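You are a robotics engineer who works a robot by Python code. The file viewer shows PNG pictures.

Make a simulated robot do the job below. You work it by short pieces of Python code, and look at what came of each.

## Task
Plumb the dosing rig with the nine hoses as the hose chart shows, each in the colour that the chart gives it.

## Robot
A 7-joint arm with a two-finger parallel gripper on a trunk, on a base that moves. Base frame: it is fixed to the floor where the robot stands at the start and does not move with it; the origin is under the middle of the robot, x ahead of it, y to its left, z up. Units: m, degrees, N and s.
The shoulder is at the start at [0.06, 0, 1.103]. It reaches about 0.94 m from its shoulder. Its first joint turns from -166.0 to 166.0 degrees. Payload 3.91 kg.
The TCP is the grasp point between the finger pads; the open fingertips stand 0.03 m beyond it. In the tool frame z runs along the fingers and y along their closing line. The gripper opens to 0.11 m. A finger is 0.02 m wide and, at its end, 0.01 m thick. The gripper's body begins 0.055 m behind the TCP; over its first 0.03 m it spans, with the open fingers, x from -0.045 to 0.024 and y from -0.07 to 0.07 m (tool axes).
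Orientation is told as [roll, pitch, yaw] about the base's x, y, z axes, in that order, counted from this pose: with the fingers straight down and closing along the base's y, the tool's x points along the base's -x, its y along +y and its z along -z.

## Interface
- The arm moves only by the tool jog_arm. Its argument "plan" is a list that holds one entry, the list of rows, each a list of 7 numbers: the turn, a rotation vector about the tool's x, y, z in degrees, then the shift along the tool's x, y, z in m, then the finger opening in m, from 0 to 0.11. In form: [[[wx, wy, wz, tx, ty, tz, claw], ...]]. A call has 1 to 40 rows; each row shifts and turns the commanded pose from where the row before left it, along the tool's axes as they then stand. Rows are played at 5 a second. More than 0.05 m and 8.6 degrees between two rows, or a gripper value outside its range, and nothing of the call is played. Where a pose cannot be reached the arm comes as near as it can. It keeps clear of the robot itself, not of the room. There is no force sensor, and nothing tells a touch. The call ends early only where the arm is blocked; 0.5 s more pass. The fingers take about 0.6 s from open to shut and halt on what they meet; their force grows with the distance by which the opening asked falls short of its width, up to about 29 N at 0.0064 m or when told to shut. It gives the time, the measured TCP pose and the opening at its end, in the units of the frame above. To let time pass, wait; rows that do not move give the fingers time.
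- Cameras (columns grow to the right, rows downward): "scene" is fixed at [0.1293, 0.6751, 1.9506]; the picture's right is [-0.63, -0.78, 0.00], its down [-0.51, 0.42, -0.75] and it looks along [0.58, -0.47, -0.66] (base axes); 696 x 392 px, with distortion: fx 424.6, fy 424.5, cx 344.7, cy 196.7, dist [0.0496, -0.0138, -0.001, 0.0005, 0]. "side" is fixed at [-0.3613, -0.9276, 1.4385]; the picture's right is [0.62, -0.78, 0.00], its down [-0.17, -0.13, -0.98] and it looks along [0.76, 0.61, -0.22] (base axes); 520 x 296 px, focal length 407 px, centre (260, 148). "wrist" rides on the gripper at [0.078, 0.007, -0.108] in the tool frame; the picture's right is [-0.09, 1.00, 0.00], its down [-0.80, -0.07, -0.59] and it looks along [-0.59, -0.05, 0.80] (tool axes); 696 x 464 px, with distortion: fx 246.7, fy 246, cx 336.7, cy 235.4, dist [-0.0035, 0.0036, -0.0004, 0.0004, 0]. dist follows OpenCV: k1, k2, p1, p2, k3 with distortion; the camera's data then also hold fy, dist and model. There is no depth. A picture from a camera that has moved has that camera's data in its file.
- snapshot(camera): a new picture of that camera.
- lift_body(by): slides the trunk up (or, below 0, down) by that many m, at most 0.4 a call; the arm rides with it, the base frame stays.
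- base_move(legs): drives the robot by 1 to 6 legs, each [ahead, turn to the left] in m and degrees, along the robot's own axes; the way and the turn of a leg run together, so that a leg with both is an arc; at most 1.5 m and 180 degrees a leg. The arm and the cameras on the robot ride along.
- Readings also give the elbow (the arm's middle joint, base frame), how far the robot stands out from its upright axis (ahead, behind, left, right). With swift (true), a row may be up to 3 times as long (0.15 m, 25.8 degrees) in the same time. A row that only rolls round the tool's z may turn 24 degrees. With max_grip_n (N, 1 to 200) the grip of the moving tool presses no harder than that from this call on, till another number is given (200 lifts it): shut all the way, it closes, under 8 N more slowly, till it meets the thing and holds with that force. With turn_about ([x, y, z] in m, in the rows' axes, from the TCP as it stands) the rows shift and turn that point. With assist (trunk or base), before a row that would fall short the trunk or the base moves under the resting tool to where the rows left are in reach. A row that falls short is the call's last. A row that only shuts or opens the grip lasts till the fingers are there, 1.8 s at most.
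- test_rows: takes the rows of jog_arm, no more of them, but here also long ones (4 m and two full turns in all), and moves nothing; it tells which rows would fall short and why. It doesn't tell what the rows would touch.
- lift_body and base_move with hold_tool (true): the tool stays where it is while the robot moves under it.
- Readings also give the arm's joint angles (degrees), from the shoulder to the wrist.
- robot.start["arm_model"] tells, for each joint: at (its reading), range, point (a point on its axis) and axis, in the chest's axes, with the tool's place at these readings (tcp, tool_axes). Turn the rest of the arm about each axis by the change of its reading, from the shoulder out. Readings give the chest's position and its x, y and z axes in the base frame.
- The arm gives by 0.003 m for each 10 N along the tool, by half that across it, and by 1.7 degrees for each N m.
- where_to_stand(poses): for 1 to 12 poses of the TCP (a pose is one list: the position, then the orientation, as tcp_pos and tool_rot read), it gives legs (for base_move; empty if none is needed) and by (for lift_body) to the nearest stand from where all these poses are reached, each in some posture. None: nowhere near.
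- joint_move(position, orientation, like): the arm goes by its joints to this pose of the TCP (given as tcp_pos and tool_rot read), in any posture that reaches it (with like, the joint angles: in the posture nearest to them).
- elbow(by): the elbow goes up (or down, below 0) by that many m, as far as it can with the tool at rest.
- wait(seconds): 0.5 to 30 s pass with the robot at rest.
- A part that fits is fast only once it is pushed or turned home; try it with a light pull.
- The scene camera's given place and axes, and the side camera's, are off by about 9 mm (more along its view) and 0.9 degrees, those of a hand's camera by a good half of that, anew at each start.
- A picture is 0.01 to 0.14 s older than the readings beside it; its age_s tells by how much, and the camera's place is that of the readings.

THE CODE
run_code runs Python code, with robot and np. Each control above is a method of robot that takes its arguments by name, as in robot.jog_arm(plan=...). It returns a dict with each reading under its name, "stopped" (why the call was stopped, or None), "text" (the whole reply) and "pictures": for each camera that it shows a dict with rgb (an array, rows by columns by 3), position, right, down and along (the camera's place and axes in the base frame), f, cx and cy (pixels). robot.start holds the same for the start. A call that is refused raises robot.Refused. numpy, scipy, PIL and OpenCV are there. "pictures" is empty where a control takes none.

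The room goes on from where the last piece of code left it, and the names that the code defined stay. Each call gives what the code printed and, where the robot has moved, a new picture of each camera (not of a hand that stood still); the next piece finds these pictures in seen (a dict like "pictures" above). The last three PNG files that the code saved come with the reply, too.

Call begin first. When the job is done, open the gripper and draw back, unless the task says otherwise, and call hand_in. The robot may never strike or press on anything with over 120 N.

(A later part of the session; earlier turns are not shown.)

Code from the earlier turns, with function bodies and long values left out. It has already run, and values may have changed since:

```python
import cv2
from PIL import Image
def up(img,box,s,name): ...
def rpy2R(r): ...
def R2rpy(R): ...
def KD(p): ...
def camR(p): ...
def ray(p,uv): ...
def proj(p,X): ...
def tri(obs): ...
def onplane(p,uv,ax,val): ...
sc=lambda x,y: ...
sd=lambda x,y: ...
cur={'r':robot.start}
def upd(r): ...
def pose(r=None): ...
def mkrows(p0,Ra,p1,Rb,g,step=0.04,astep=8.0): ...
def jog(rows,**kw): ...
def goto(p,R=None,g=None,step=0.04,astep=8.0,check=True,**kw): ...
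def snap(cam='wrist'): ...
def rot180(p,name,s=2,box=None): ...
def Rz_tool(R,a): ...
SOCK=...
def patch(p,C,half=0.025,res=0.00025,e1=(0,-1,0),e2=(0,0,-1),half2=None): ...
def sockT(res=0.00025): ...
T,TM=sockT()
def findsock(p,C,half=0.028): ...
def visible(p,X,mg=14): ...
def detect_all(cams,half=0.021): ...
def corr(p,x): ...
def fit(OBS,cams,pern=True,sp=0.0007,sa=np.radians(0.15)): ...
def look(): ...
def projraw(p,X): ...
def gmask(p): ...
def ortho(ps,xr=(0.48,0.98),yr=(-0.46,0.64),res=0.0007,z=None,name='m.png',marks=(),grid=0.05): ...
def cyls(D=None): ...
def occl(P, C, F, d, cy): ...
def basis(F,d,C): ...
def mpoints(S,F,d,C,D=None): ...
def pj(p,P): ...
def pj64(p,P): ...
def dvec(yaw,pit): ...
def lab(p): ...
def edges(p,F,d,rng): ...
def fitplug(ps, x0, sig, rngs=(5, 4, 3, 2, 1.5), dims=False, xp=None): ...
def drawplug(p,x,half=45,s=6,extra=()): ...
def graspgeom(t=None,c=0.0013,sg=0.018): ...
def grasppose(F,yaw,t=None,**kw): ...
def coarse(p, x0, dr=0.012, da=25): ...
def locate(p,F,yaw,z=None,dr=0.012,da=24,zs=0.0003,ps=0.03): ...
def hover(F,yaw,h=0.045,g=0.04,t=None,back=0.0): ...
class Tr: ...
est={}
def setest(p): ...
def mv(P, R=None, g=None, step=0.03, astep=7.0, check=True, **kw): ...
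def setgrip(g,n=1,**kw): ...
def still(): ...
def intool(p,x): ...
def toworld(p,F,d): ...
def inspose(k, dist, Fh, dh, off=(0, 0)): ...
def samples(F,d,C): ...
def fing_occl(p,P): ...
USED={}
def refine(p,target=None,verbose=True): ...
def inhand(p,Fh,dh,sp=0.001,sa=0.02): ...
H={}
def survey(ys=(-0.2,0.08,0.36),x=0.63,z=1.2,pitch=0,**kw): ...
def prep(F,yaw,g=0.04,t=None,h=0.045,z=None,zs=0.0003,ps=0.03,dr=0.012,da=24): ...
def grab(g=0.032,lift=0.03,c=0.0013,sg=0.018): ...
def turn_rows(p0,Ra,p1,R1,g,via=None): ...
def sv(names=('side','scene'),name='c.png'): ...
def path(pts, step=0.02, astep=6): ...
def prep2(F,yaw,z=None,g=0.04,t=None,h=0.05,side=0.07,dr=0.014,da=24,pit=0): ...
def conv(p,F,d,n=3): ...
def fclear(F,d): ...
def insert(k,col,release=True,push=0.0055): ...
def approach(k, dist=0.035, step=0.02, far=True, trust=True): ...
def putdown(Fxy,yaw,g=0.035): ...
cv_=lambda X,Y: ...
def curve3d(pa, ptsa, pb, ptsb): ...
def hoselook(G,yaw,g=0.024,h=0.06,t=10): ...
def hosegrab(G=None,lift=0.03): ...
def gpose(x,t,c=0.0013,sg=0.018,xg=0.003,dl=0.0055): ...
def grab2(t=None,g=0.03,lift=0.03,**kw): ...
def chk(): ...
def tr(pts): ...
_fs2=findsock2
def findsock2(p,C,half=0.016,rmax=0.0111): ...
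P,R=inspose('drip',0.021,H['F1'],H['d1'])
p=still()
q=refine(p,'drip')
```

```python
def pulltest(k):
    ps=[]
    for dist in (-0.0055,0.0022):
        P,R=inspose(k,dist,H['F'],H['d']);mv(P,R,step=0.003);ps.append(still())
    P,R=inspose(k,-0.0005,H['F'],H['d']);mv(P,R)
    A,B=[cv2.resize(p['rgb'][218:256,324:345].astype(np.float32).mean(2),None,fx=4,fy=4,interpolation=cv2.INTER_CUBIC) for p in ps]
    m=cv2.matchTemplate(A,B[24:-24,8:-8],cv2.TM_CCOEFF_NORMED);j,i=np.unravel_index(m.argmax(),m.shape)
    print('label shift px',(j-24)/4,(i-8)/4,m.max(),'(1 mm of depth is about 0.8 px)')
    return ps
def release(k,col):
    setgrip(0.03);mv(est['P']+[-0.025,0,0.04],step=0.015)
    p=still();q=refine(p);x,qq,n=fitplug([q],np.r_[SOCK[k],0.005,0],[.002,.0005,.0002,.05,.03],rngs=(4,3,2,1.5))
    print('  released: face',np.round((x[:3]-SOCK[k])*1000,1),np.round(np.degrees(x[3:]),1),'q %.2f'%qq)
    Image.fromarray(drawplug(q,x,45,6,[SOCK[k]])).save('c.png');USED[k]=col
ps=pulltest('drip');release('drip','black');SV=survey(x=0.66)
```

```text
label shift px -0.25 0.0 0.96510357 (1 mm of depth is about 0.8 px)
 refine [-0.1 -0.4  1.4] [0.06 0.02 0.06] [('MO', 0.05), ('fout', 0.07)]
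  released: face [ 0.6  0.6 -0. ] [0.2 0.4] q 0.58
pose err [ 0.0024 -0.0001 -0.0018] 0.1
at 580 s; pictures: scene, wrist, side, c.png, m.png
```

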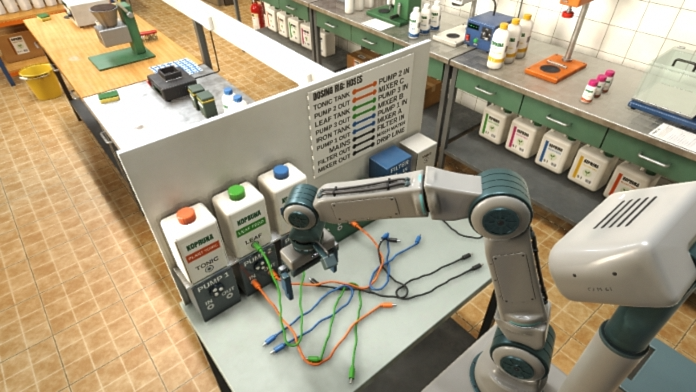

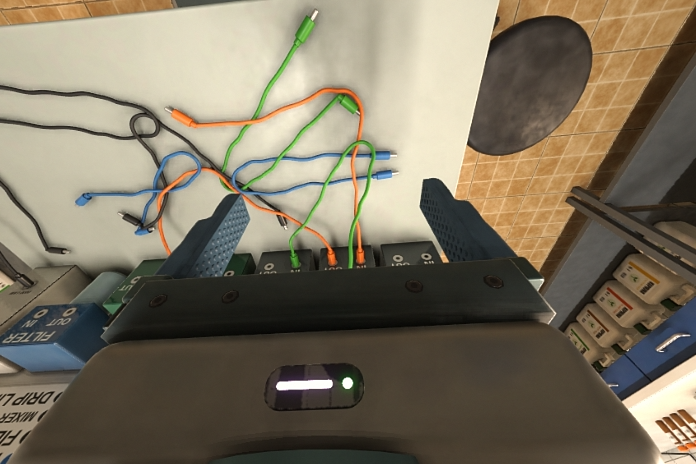

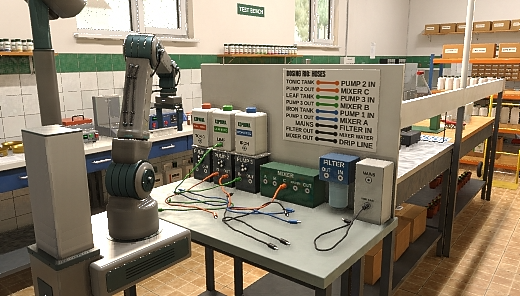

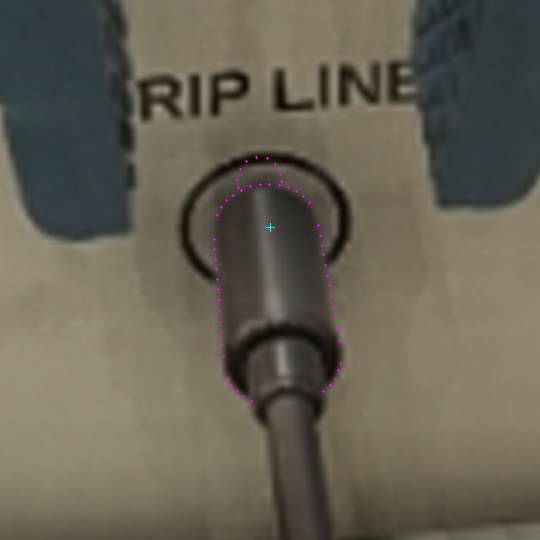

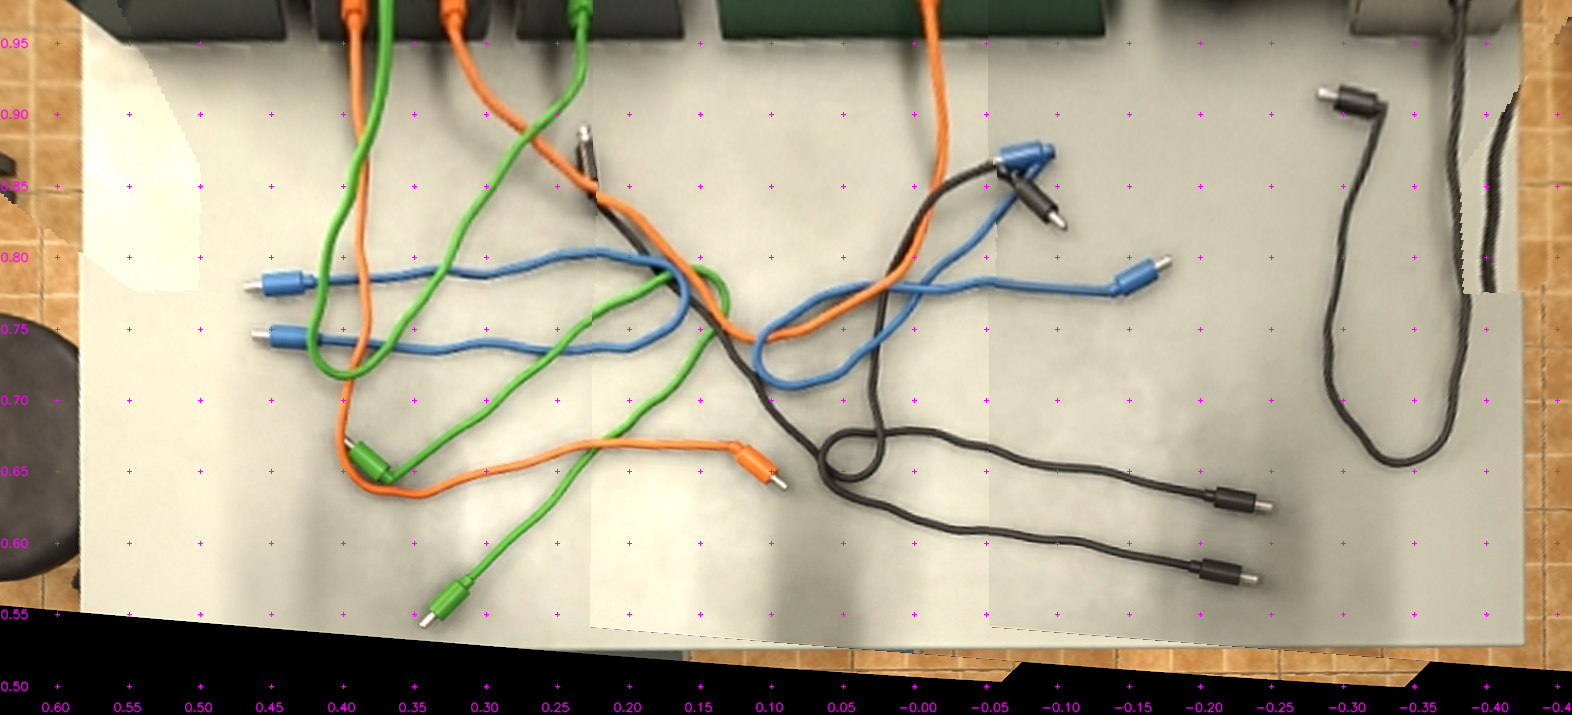

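```python
goto([0.60,0.30,1.08],[0,-15,70],g=0.04)
q=prep([0.552,0.335],137)
if q>0.6 and grab():
    path([([0.58,0.32,1.0],[0,-30,135]),([0.63,0.28,1.14],[0,-35,120])],step=0.012);chk();sv(name='c.png')
```

```text
plug [0.5496 0.3377 0.8684] [135.2603  -0.6882] q 0.88 n 58 [-1.4, 31.1, 28.4, 126.8, 20.8, 36.4, -127.1]
 before closing [-11.5   0.1  34.7] [-0.8877  0.0009  0.4604] q 0.88
 inhand [-11.9   0.3  35. ] tilt 27.9 yaw -0.4 q 0.69 n 42
 gap 0.0132 0.0132
dev [1.7 2.2 1.9] gap 0.0132
 inhand [-12.1   0.4  35. ] tilt 27.9 yaw -0.6 q 0.75 n 42
at 597 s; pictures: scene, wrist, side, a.png, b.png, c.png
```

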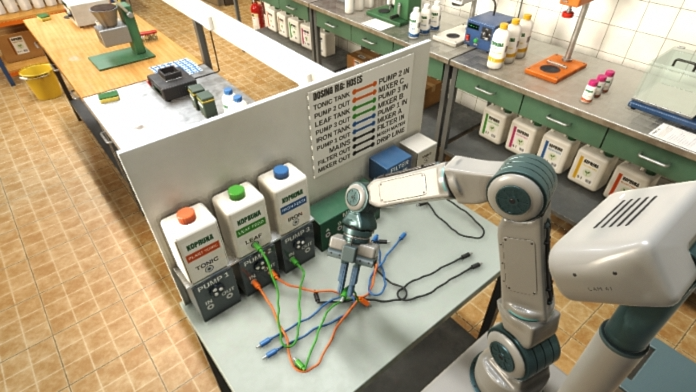

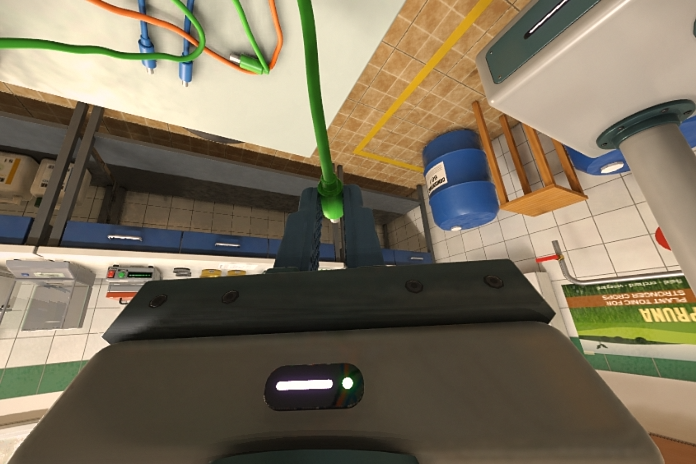

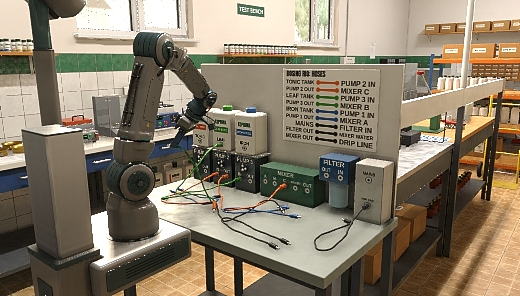

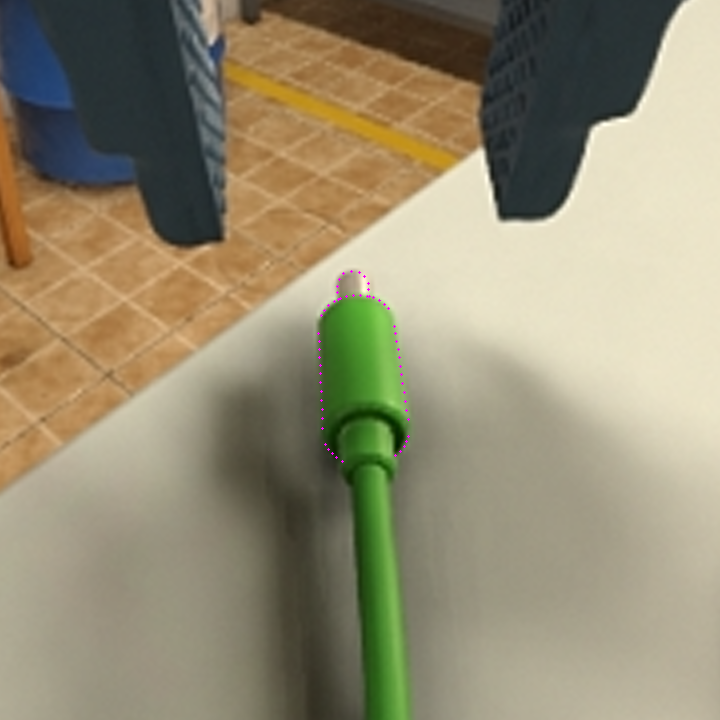

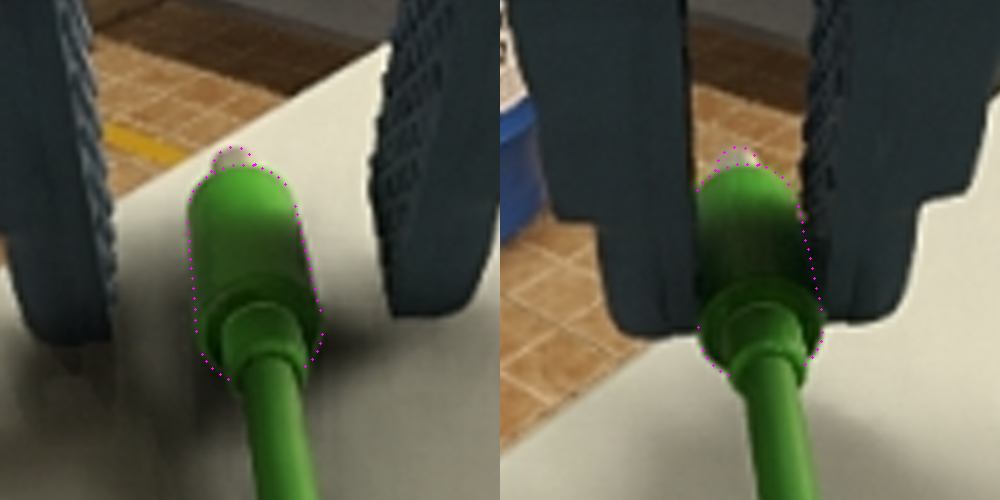

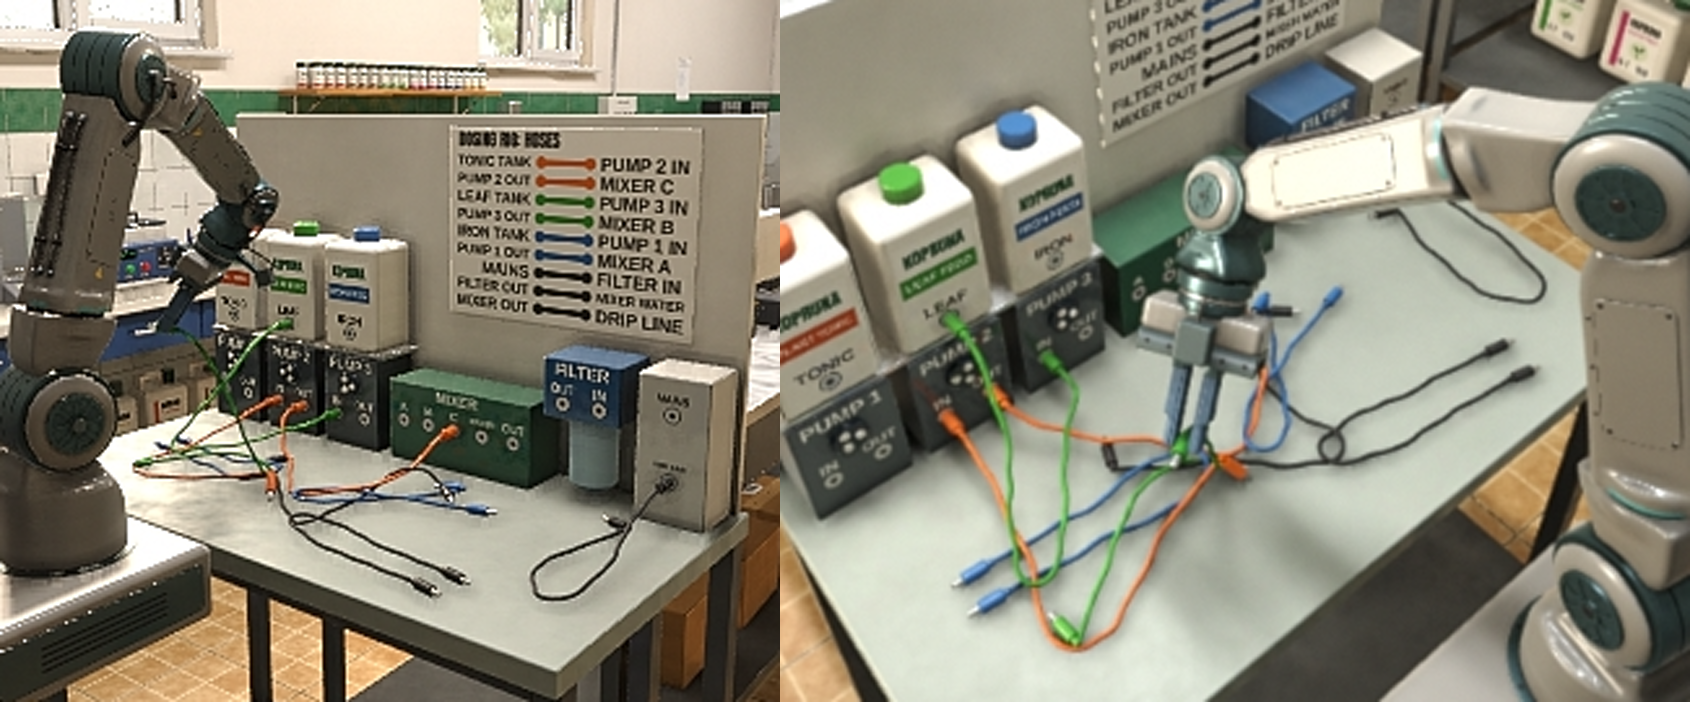

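```python
path([([0.68,0.26,1.28],[0,-45,80])],step=0.012);chk();sv(name='a.png')
path([([0.71,0.27,1.42],[0,-55,40])],step=0.012);chk();sv(name='c.png')
```

```text
dev [0.7 1.2 1.5] gap 0.0132
 inhand [-12.    0.3  35. ] tilt 28.3 yaw -0.5 q 0.81 n 42
dev [2.5 0.2 1.5] gap 0.0132
 inhand [-12.    0.4  35.1] tilt 27.9 yaw -0.2 q 0.93 n 42
at 607 s; pictures: scene, wrist, side, a.png, c.png
```

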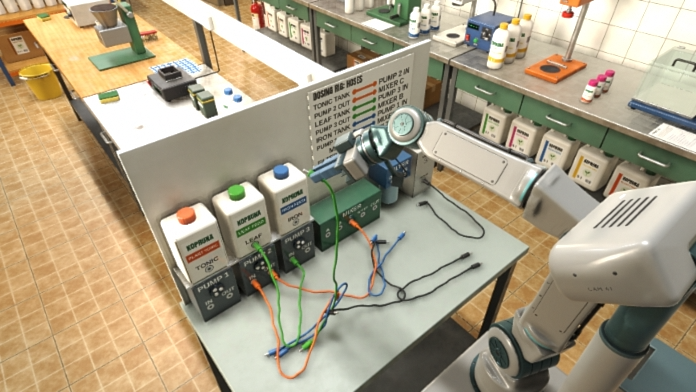

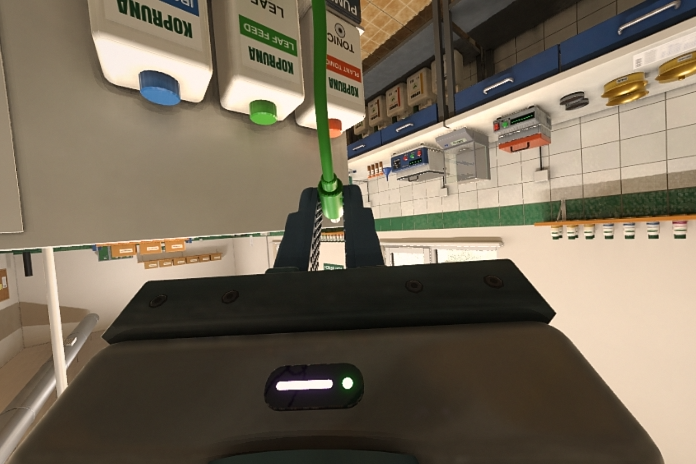

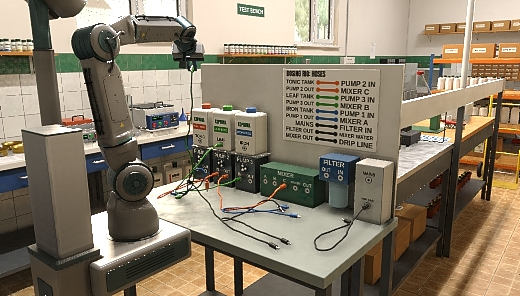

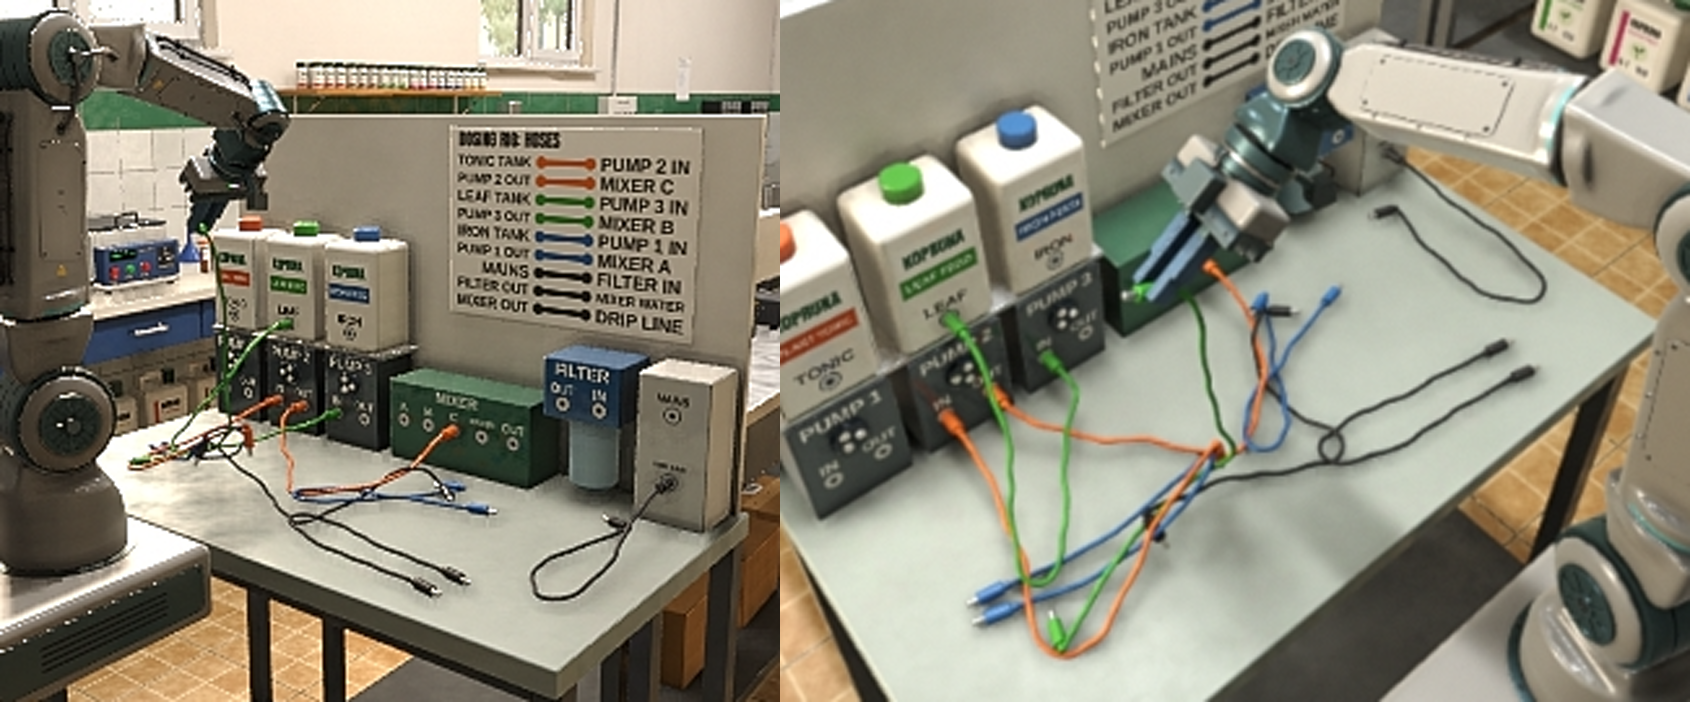

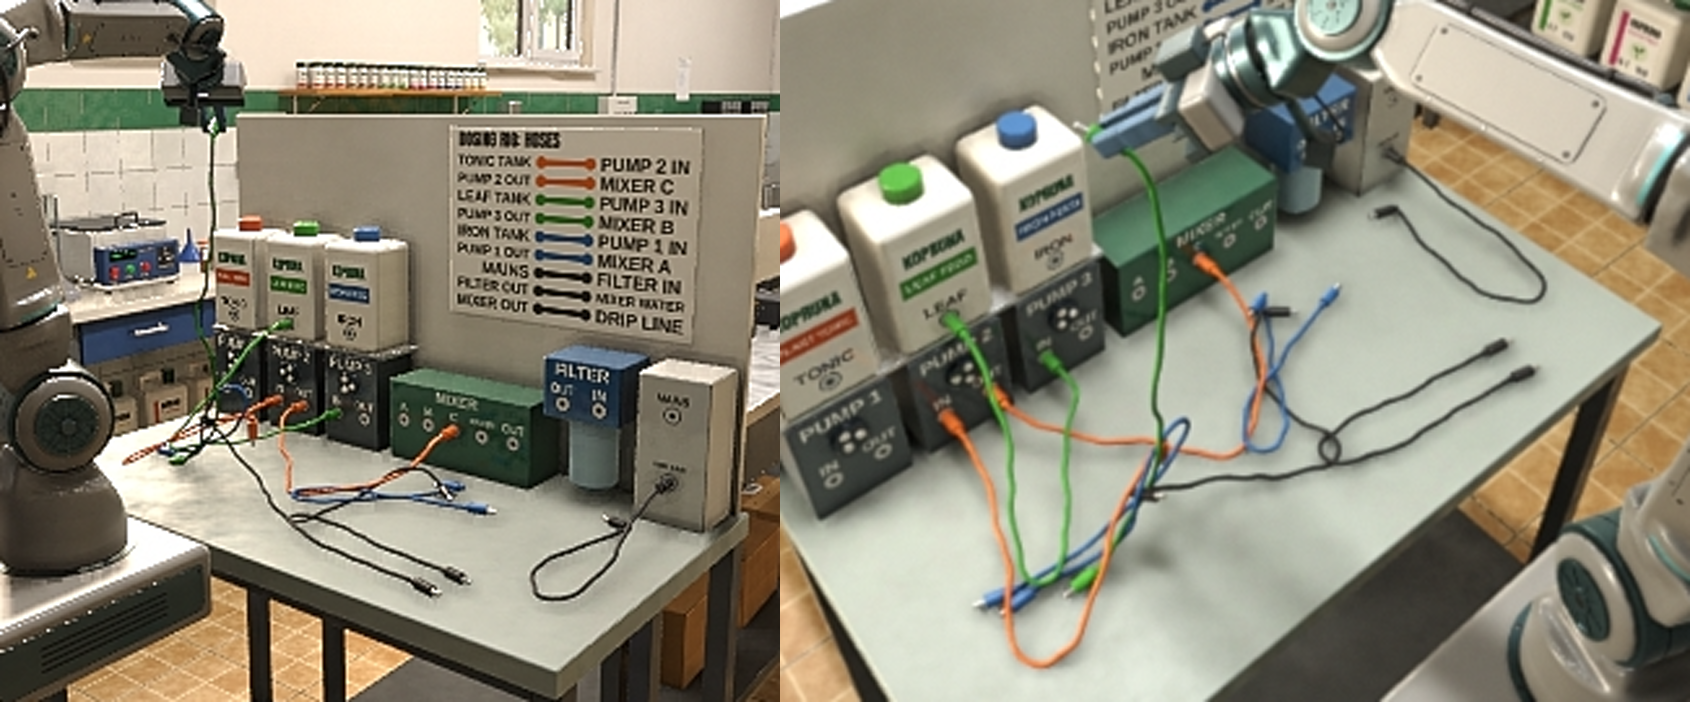

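```python
path([([0.73,0.24,1.50],[0,-62,25])],step=0.01);chk();sv(name='a.png')
path([([0.74,0.21,1.58],[0,-70,15])],step=0.01);chk();sv(name='c.png')
```

```text
dev [-0.9  0.6  0.2] gap 0.0132
 inhand [-11.9   0.2  35.3] tilt 28.5 yaw -0.7 q 0.82 n 42
dev [ 0.4  2.  -1.3] gap 0.0132
 inhand [-12.    0.4  35. ] tilt 27.8 yaw -0.5 q 0.78 n 42
at 615 s; pictures: scene, wrist, side, a.png, c.png
```

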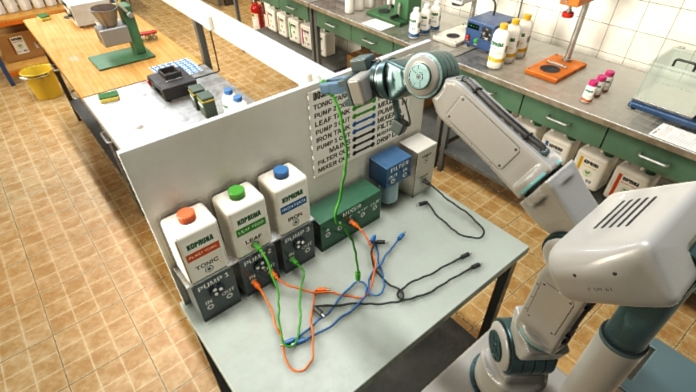

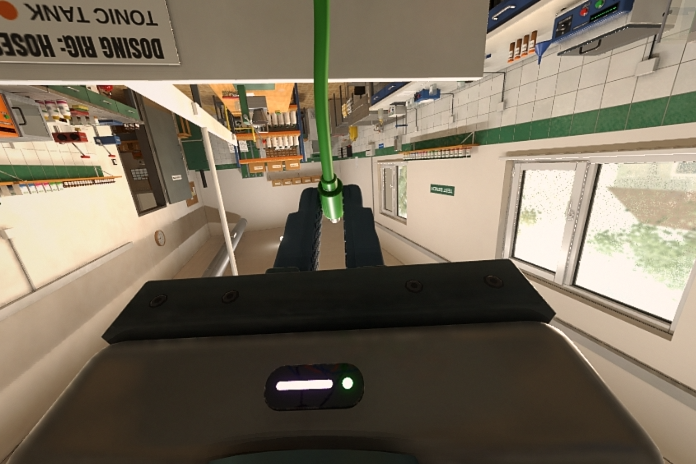

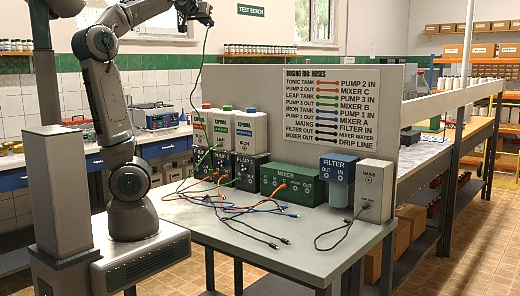

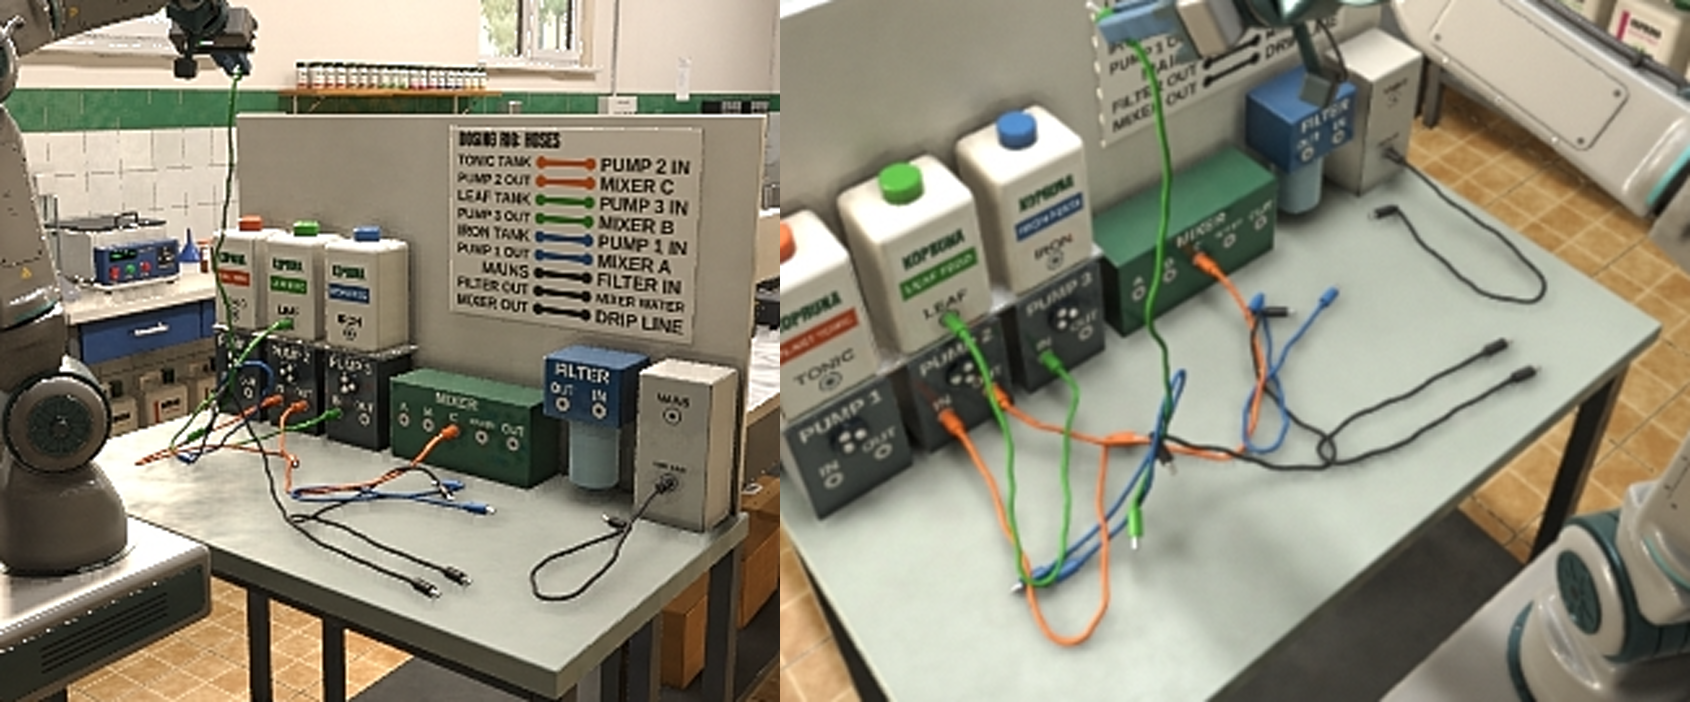

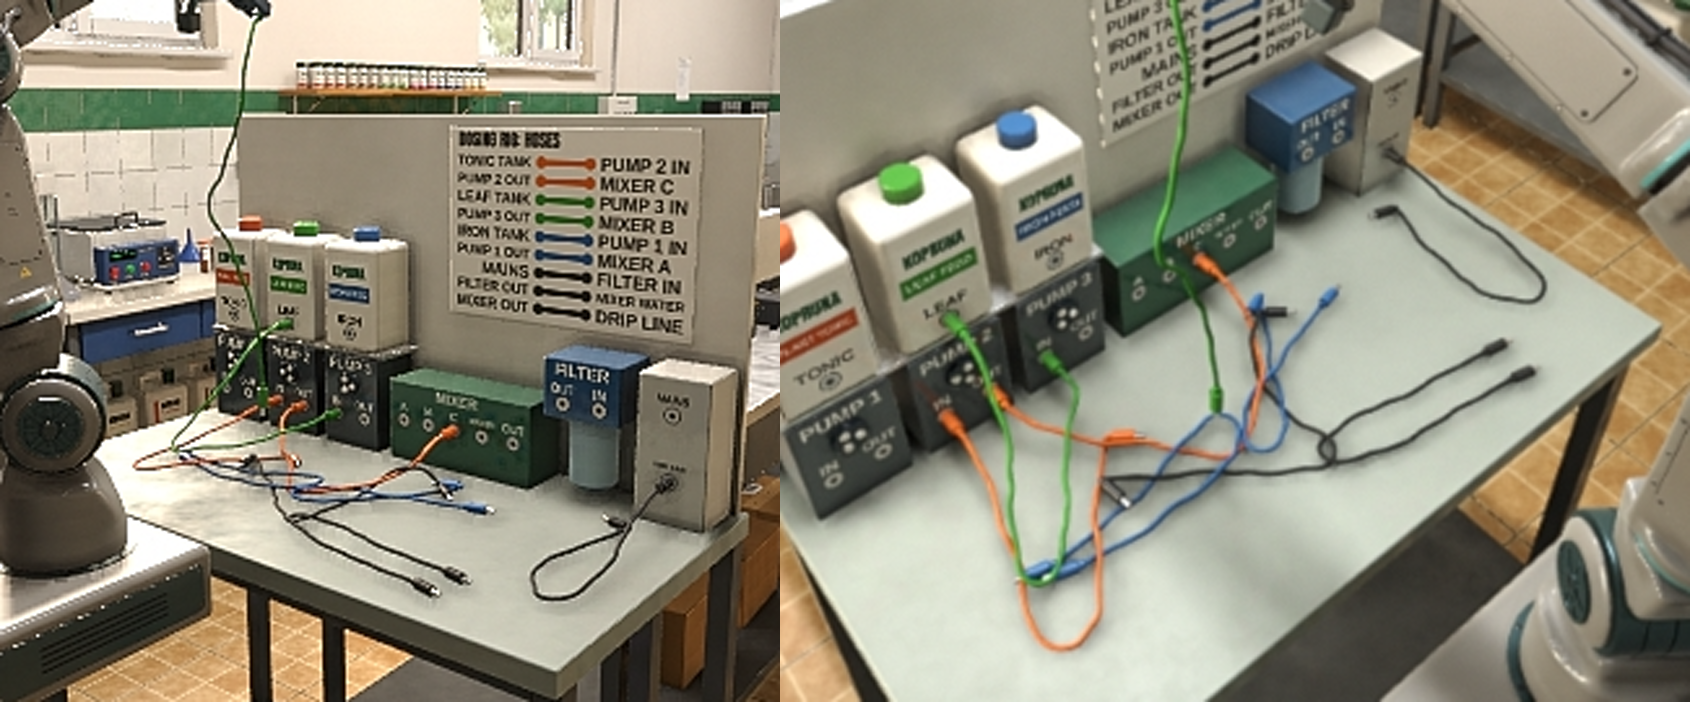

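```python
path([([0.60,0.46,1.52],[0,-65,10])],step=0.012);robot.wait(seconds=2);sv(name='a.png')
path([([0.61,0.44,1.46],[0,-60,0]),([0.66,0.34,1.39],[0,-50,-20]),([0.74,0.20,1.24],[0,-38,-30]),([0.81,0.07,1.04],[0,-28,-20]),([0.83,0.04,0.99],[0,-28,-5])],step=0.015)
approach('B');sv(name='c.png')
```

```text
STOPPED: stopped in row 25: the arm was blocked (arm near the robot's body); the commanded pose is now the measured one
 conv [-12.2   0.4  35.4] tilt 27.4 yaw -0.1 q 0.95 n 42 clear 4.4
 refine [-1.2  0.1 -0.4] [-0.06  0.01 -0.19] [('p3out', 0.07), ('B', 0.48), ('W', 0.13), ('MO', 0.0)]
 conv [-13.1   0.3  37. ] tilt 27.9 yaw -0.1 q 0.87 n 41 clear 6.1
 use [-12.    0.4  35.2] F0 [-11.5   0.2  34.7]
at 643 s; pictures: scene, wrist, side, a.png, b.png, c.png
```

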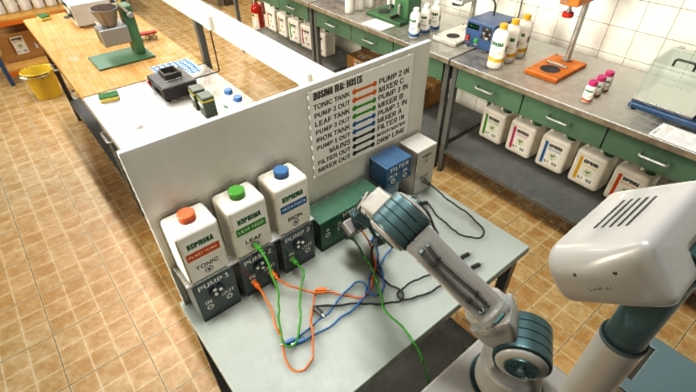

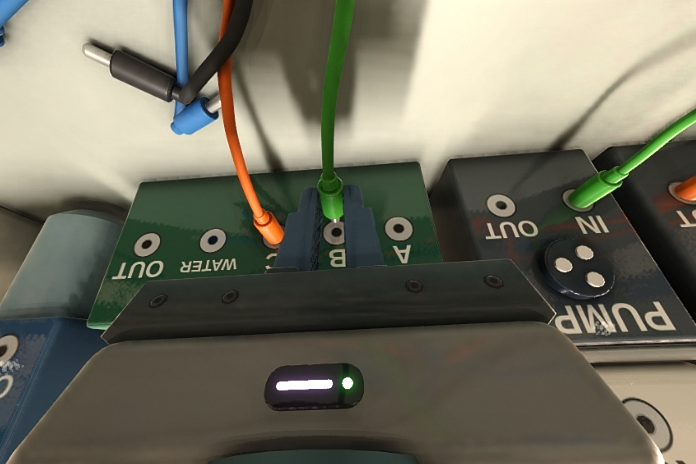

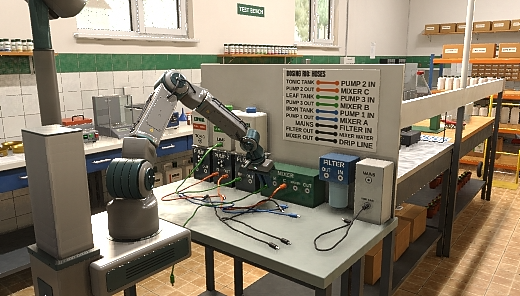

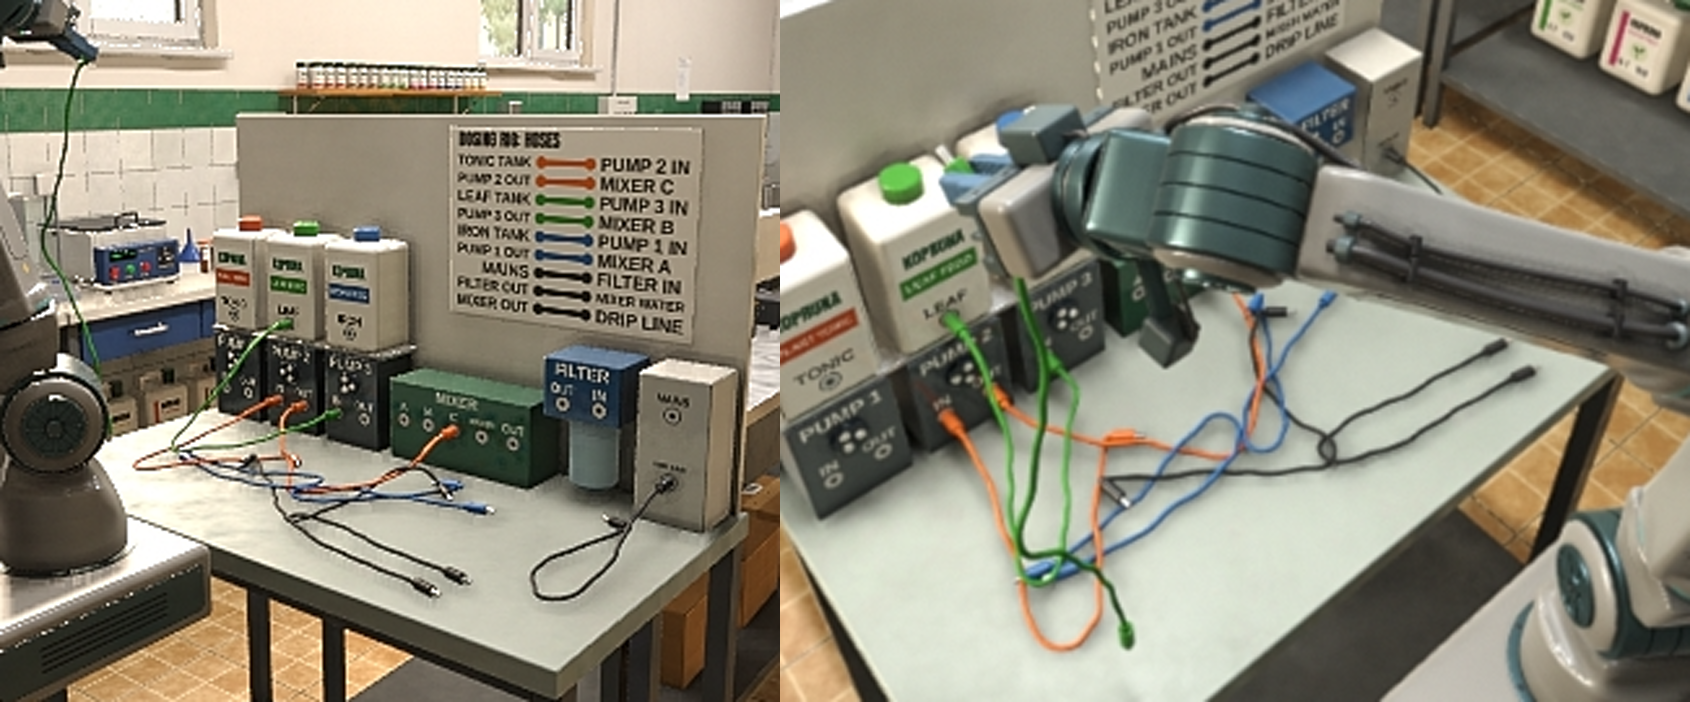

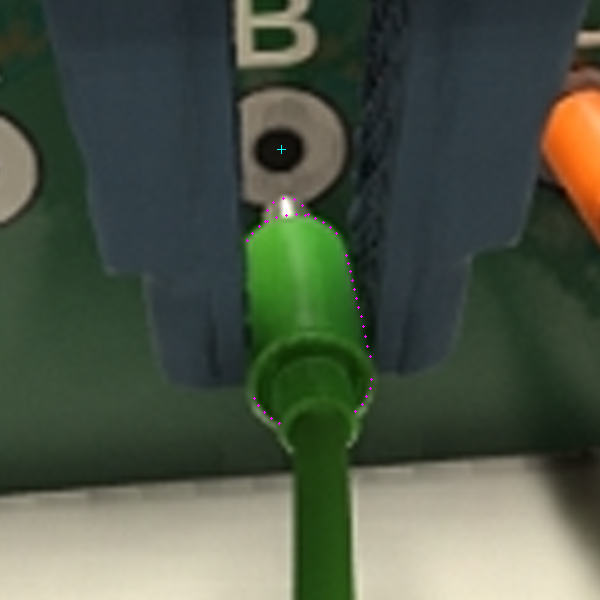

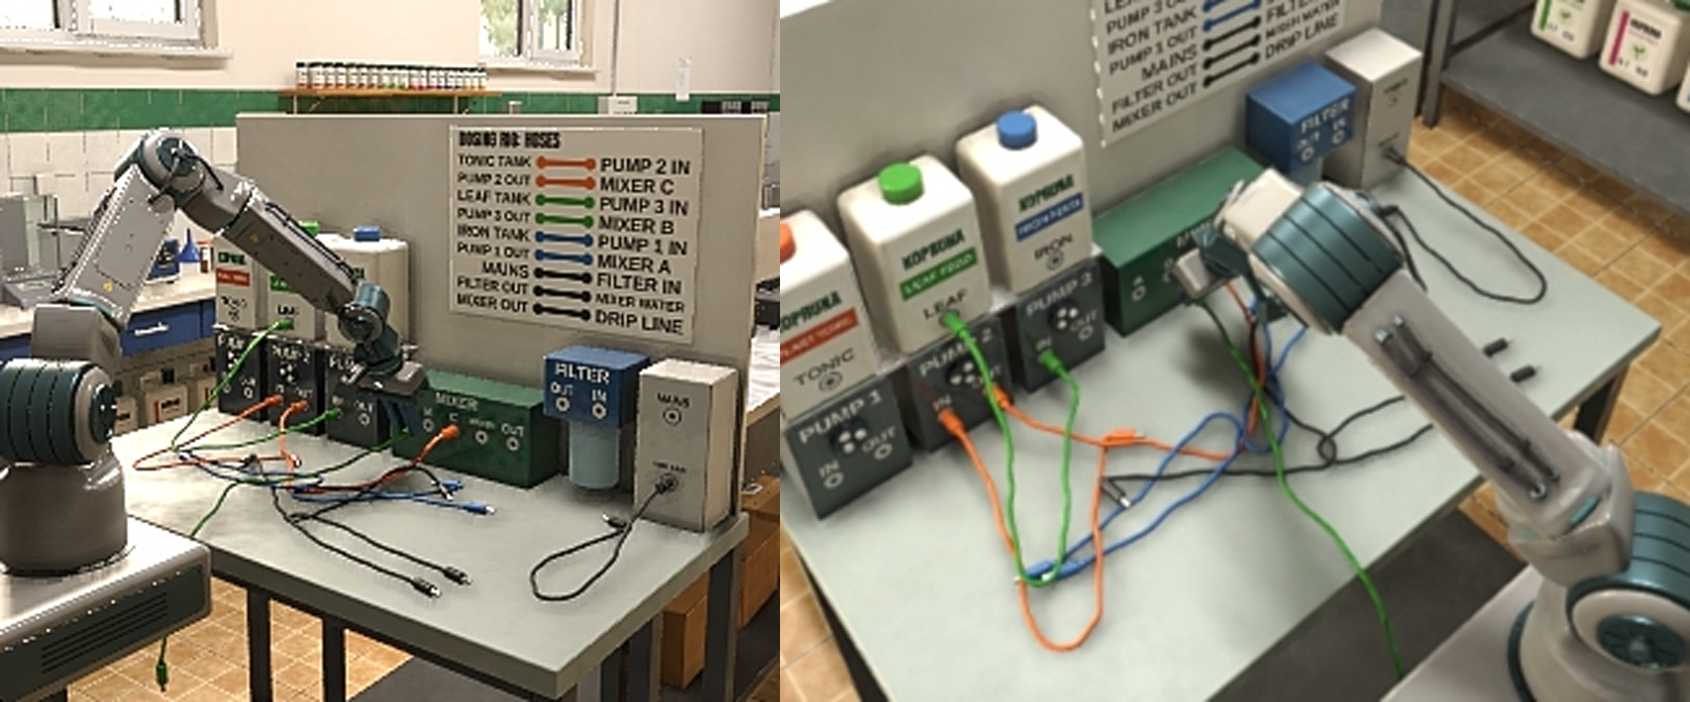

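```python
_path=path
def path(pts,**kw):
    _path(pts,**kw)
    if cur['r'].get('stopped'): raise RuntimeError('stopped')
path([([0.84,0.03,1.02],[0,-30,-10]),([0.83,-0.04,1.17],[0,-38,-25]),([0.83,-0.10,1.25],[0,-42,-35])],step=0.01);chk();sv(name='a.png')
```

```text
dev [ 1.8 -1.9  0. ] gap 0.0135
 inhand [-12.3   0.3  34.4] tilt 23.2 yaw -0.4 q 0.88 n 44
at 652 s; pictures: scene, wrist, side, a.png
```

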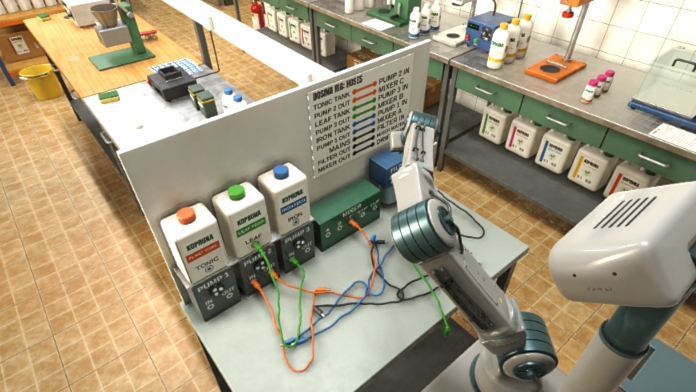

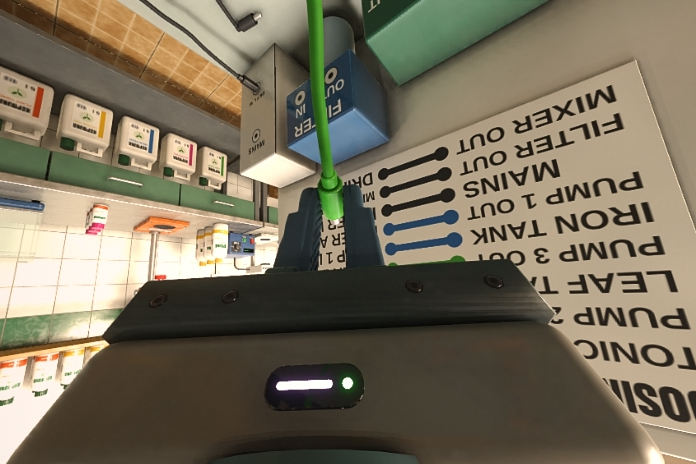

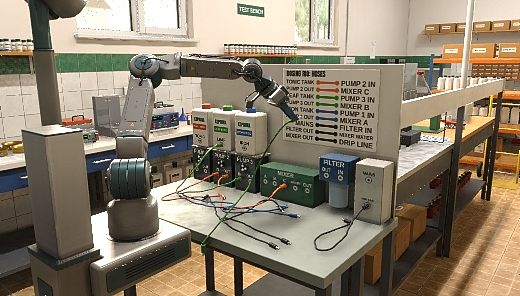

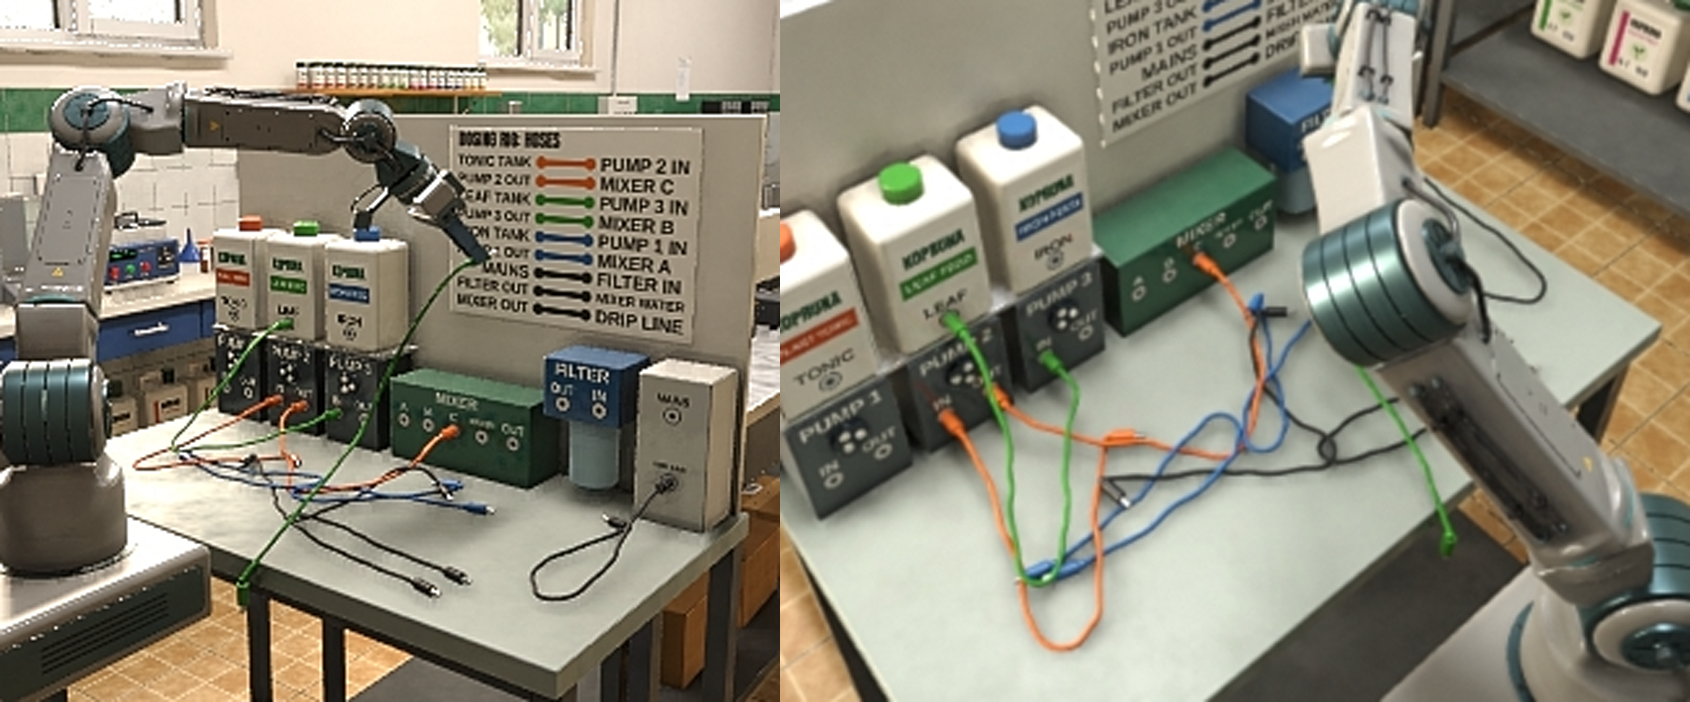

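```python
path([([0.76,-0.05,1.30],[0,-45,-20]),([0.68,0.0,1.37],[0,-45,-10]),([0.68,0.0,1.50],[0,-52,0])],step=0.01);robot.wait(seconds=1);F,d,x=chk();sv(name='a.png');print(cur['r']['elbow'],cur['r']['joint angles'])
```

```text
dev [ 0.8 -2.7  0.7] gap 0.0135
 inhand [-12.    0.4  33.8] tilt 22.0 yaw 0.0 q 0.82 n 44
[0.292, 0.2087, 1.4643] [83.6, -24.5, 35.2, 87.8, 50.8, 73.7, -43.5]
at 661 s; pictures: scene, wrist, side, a.png
```

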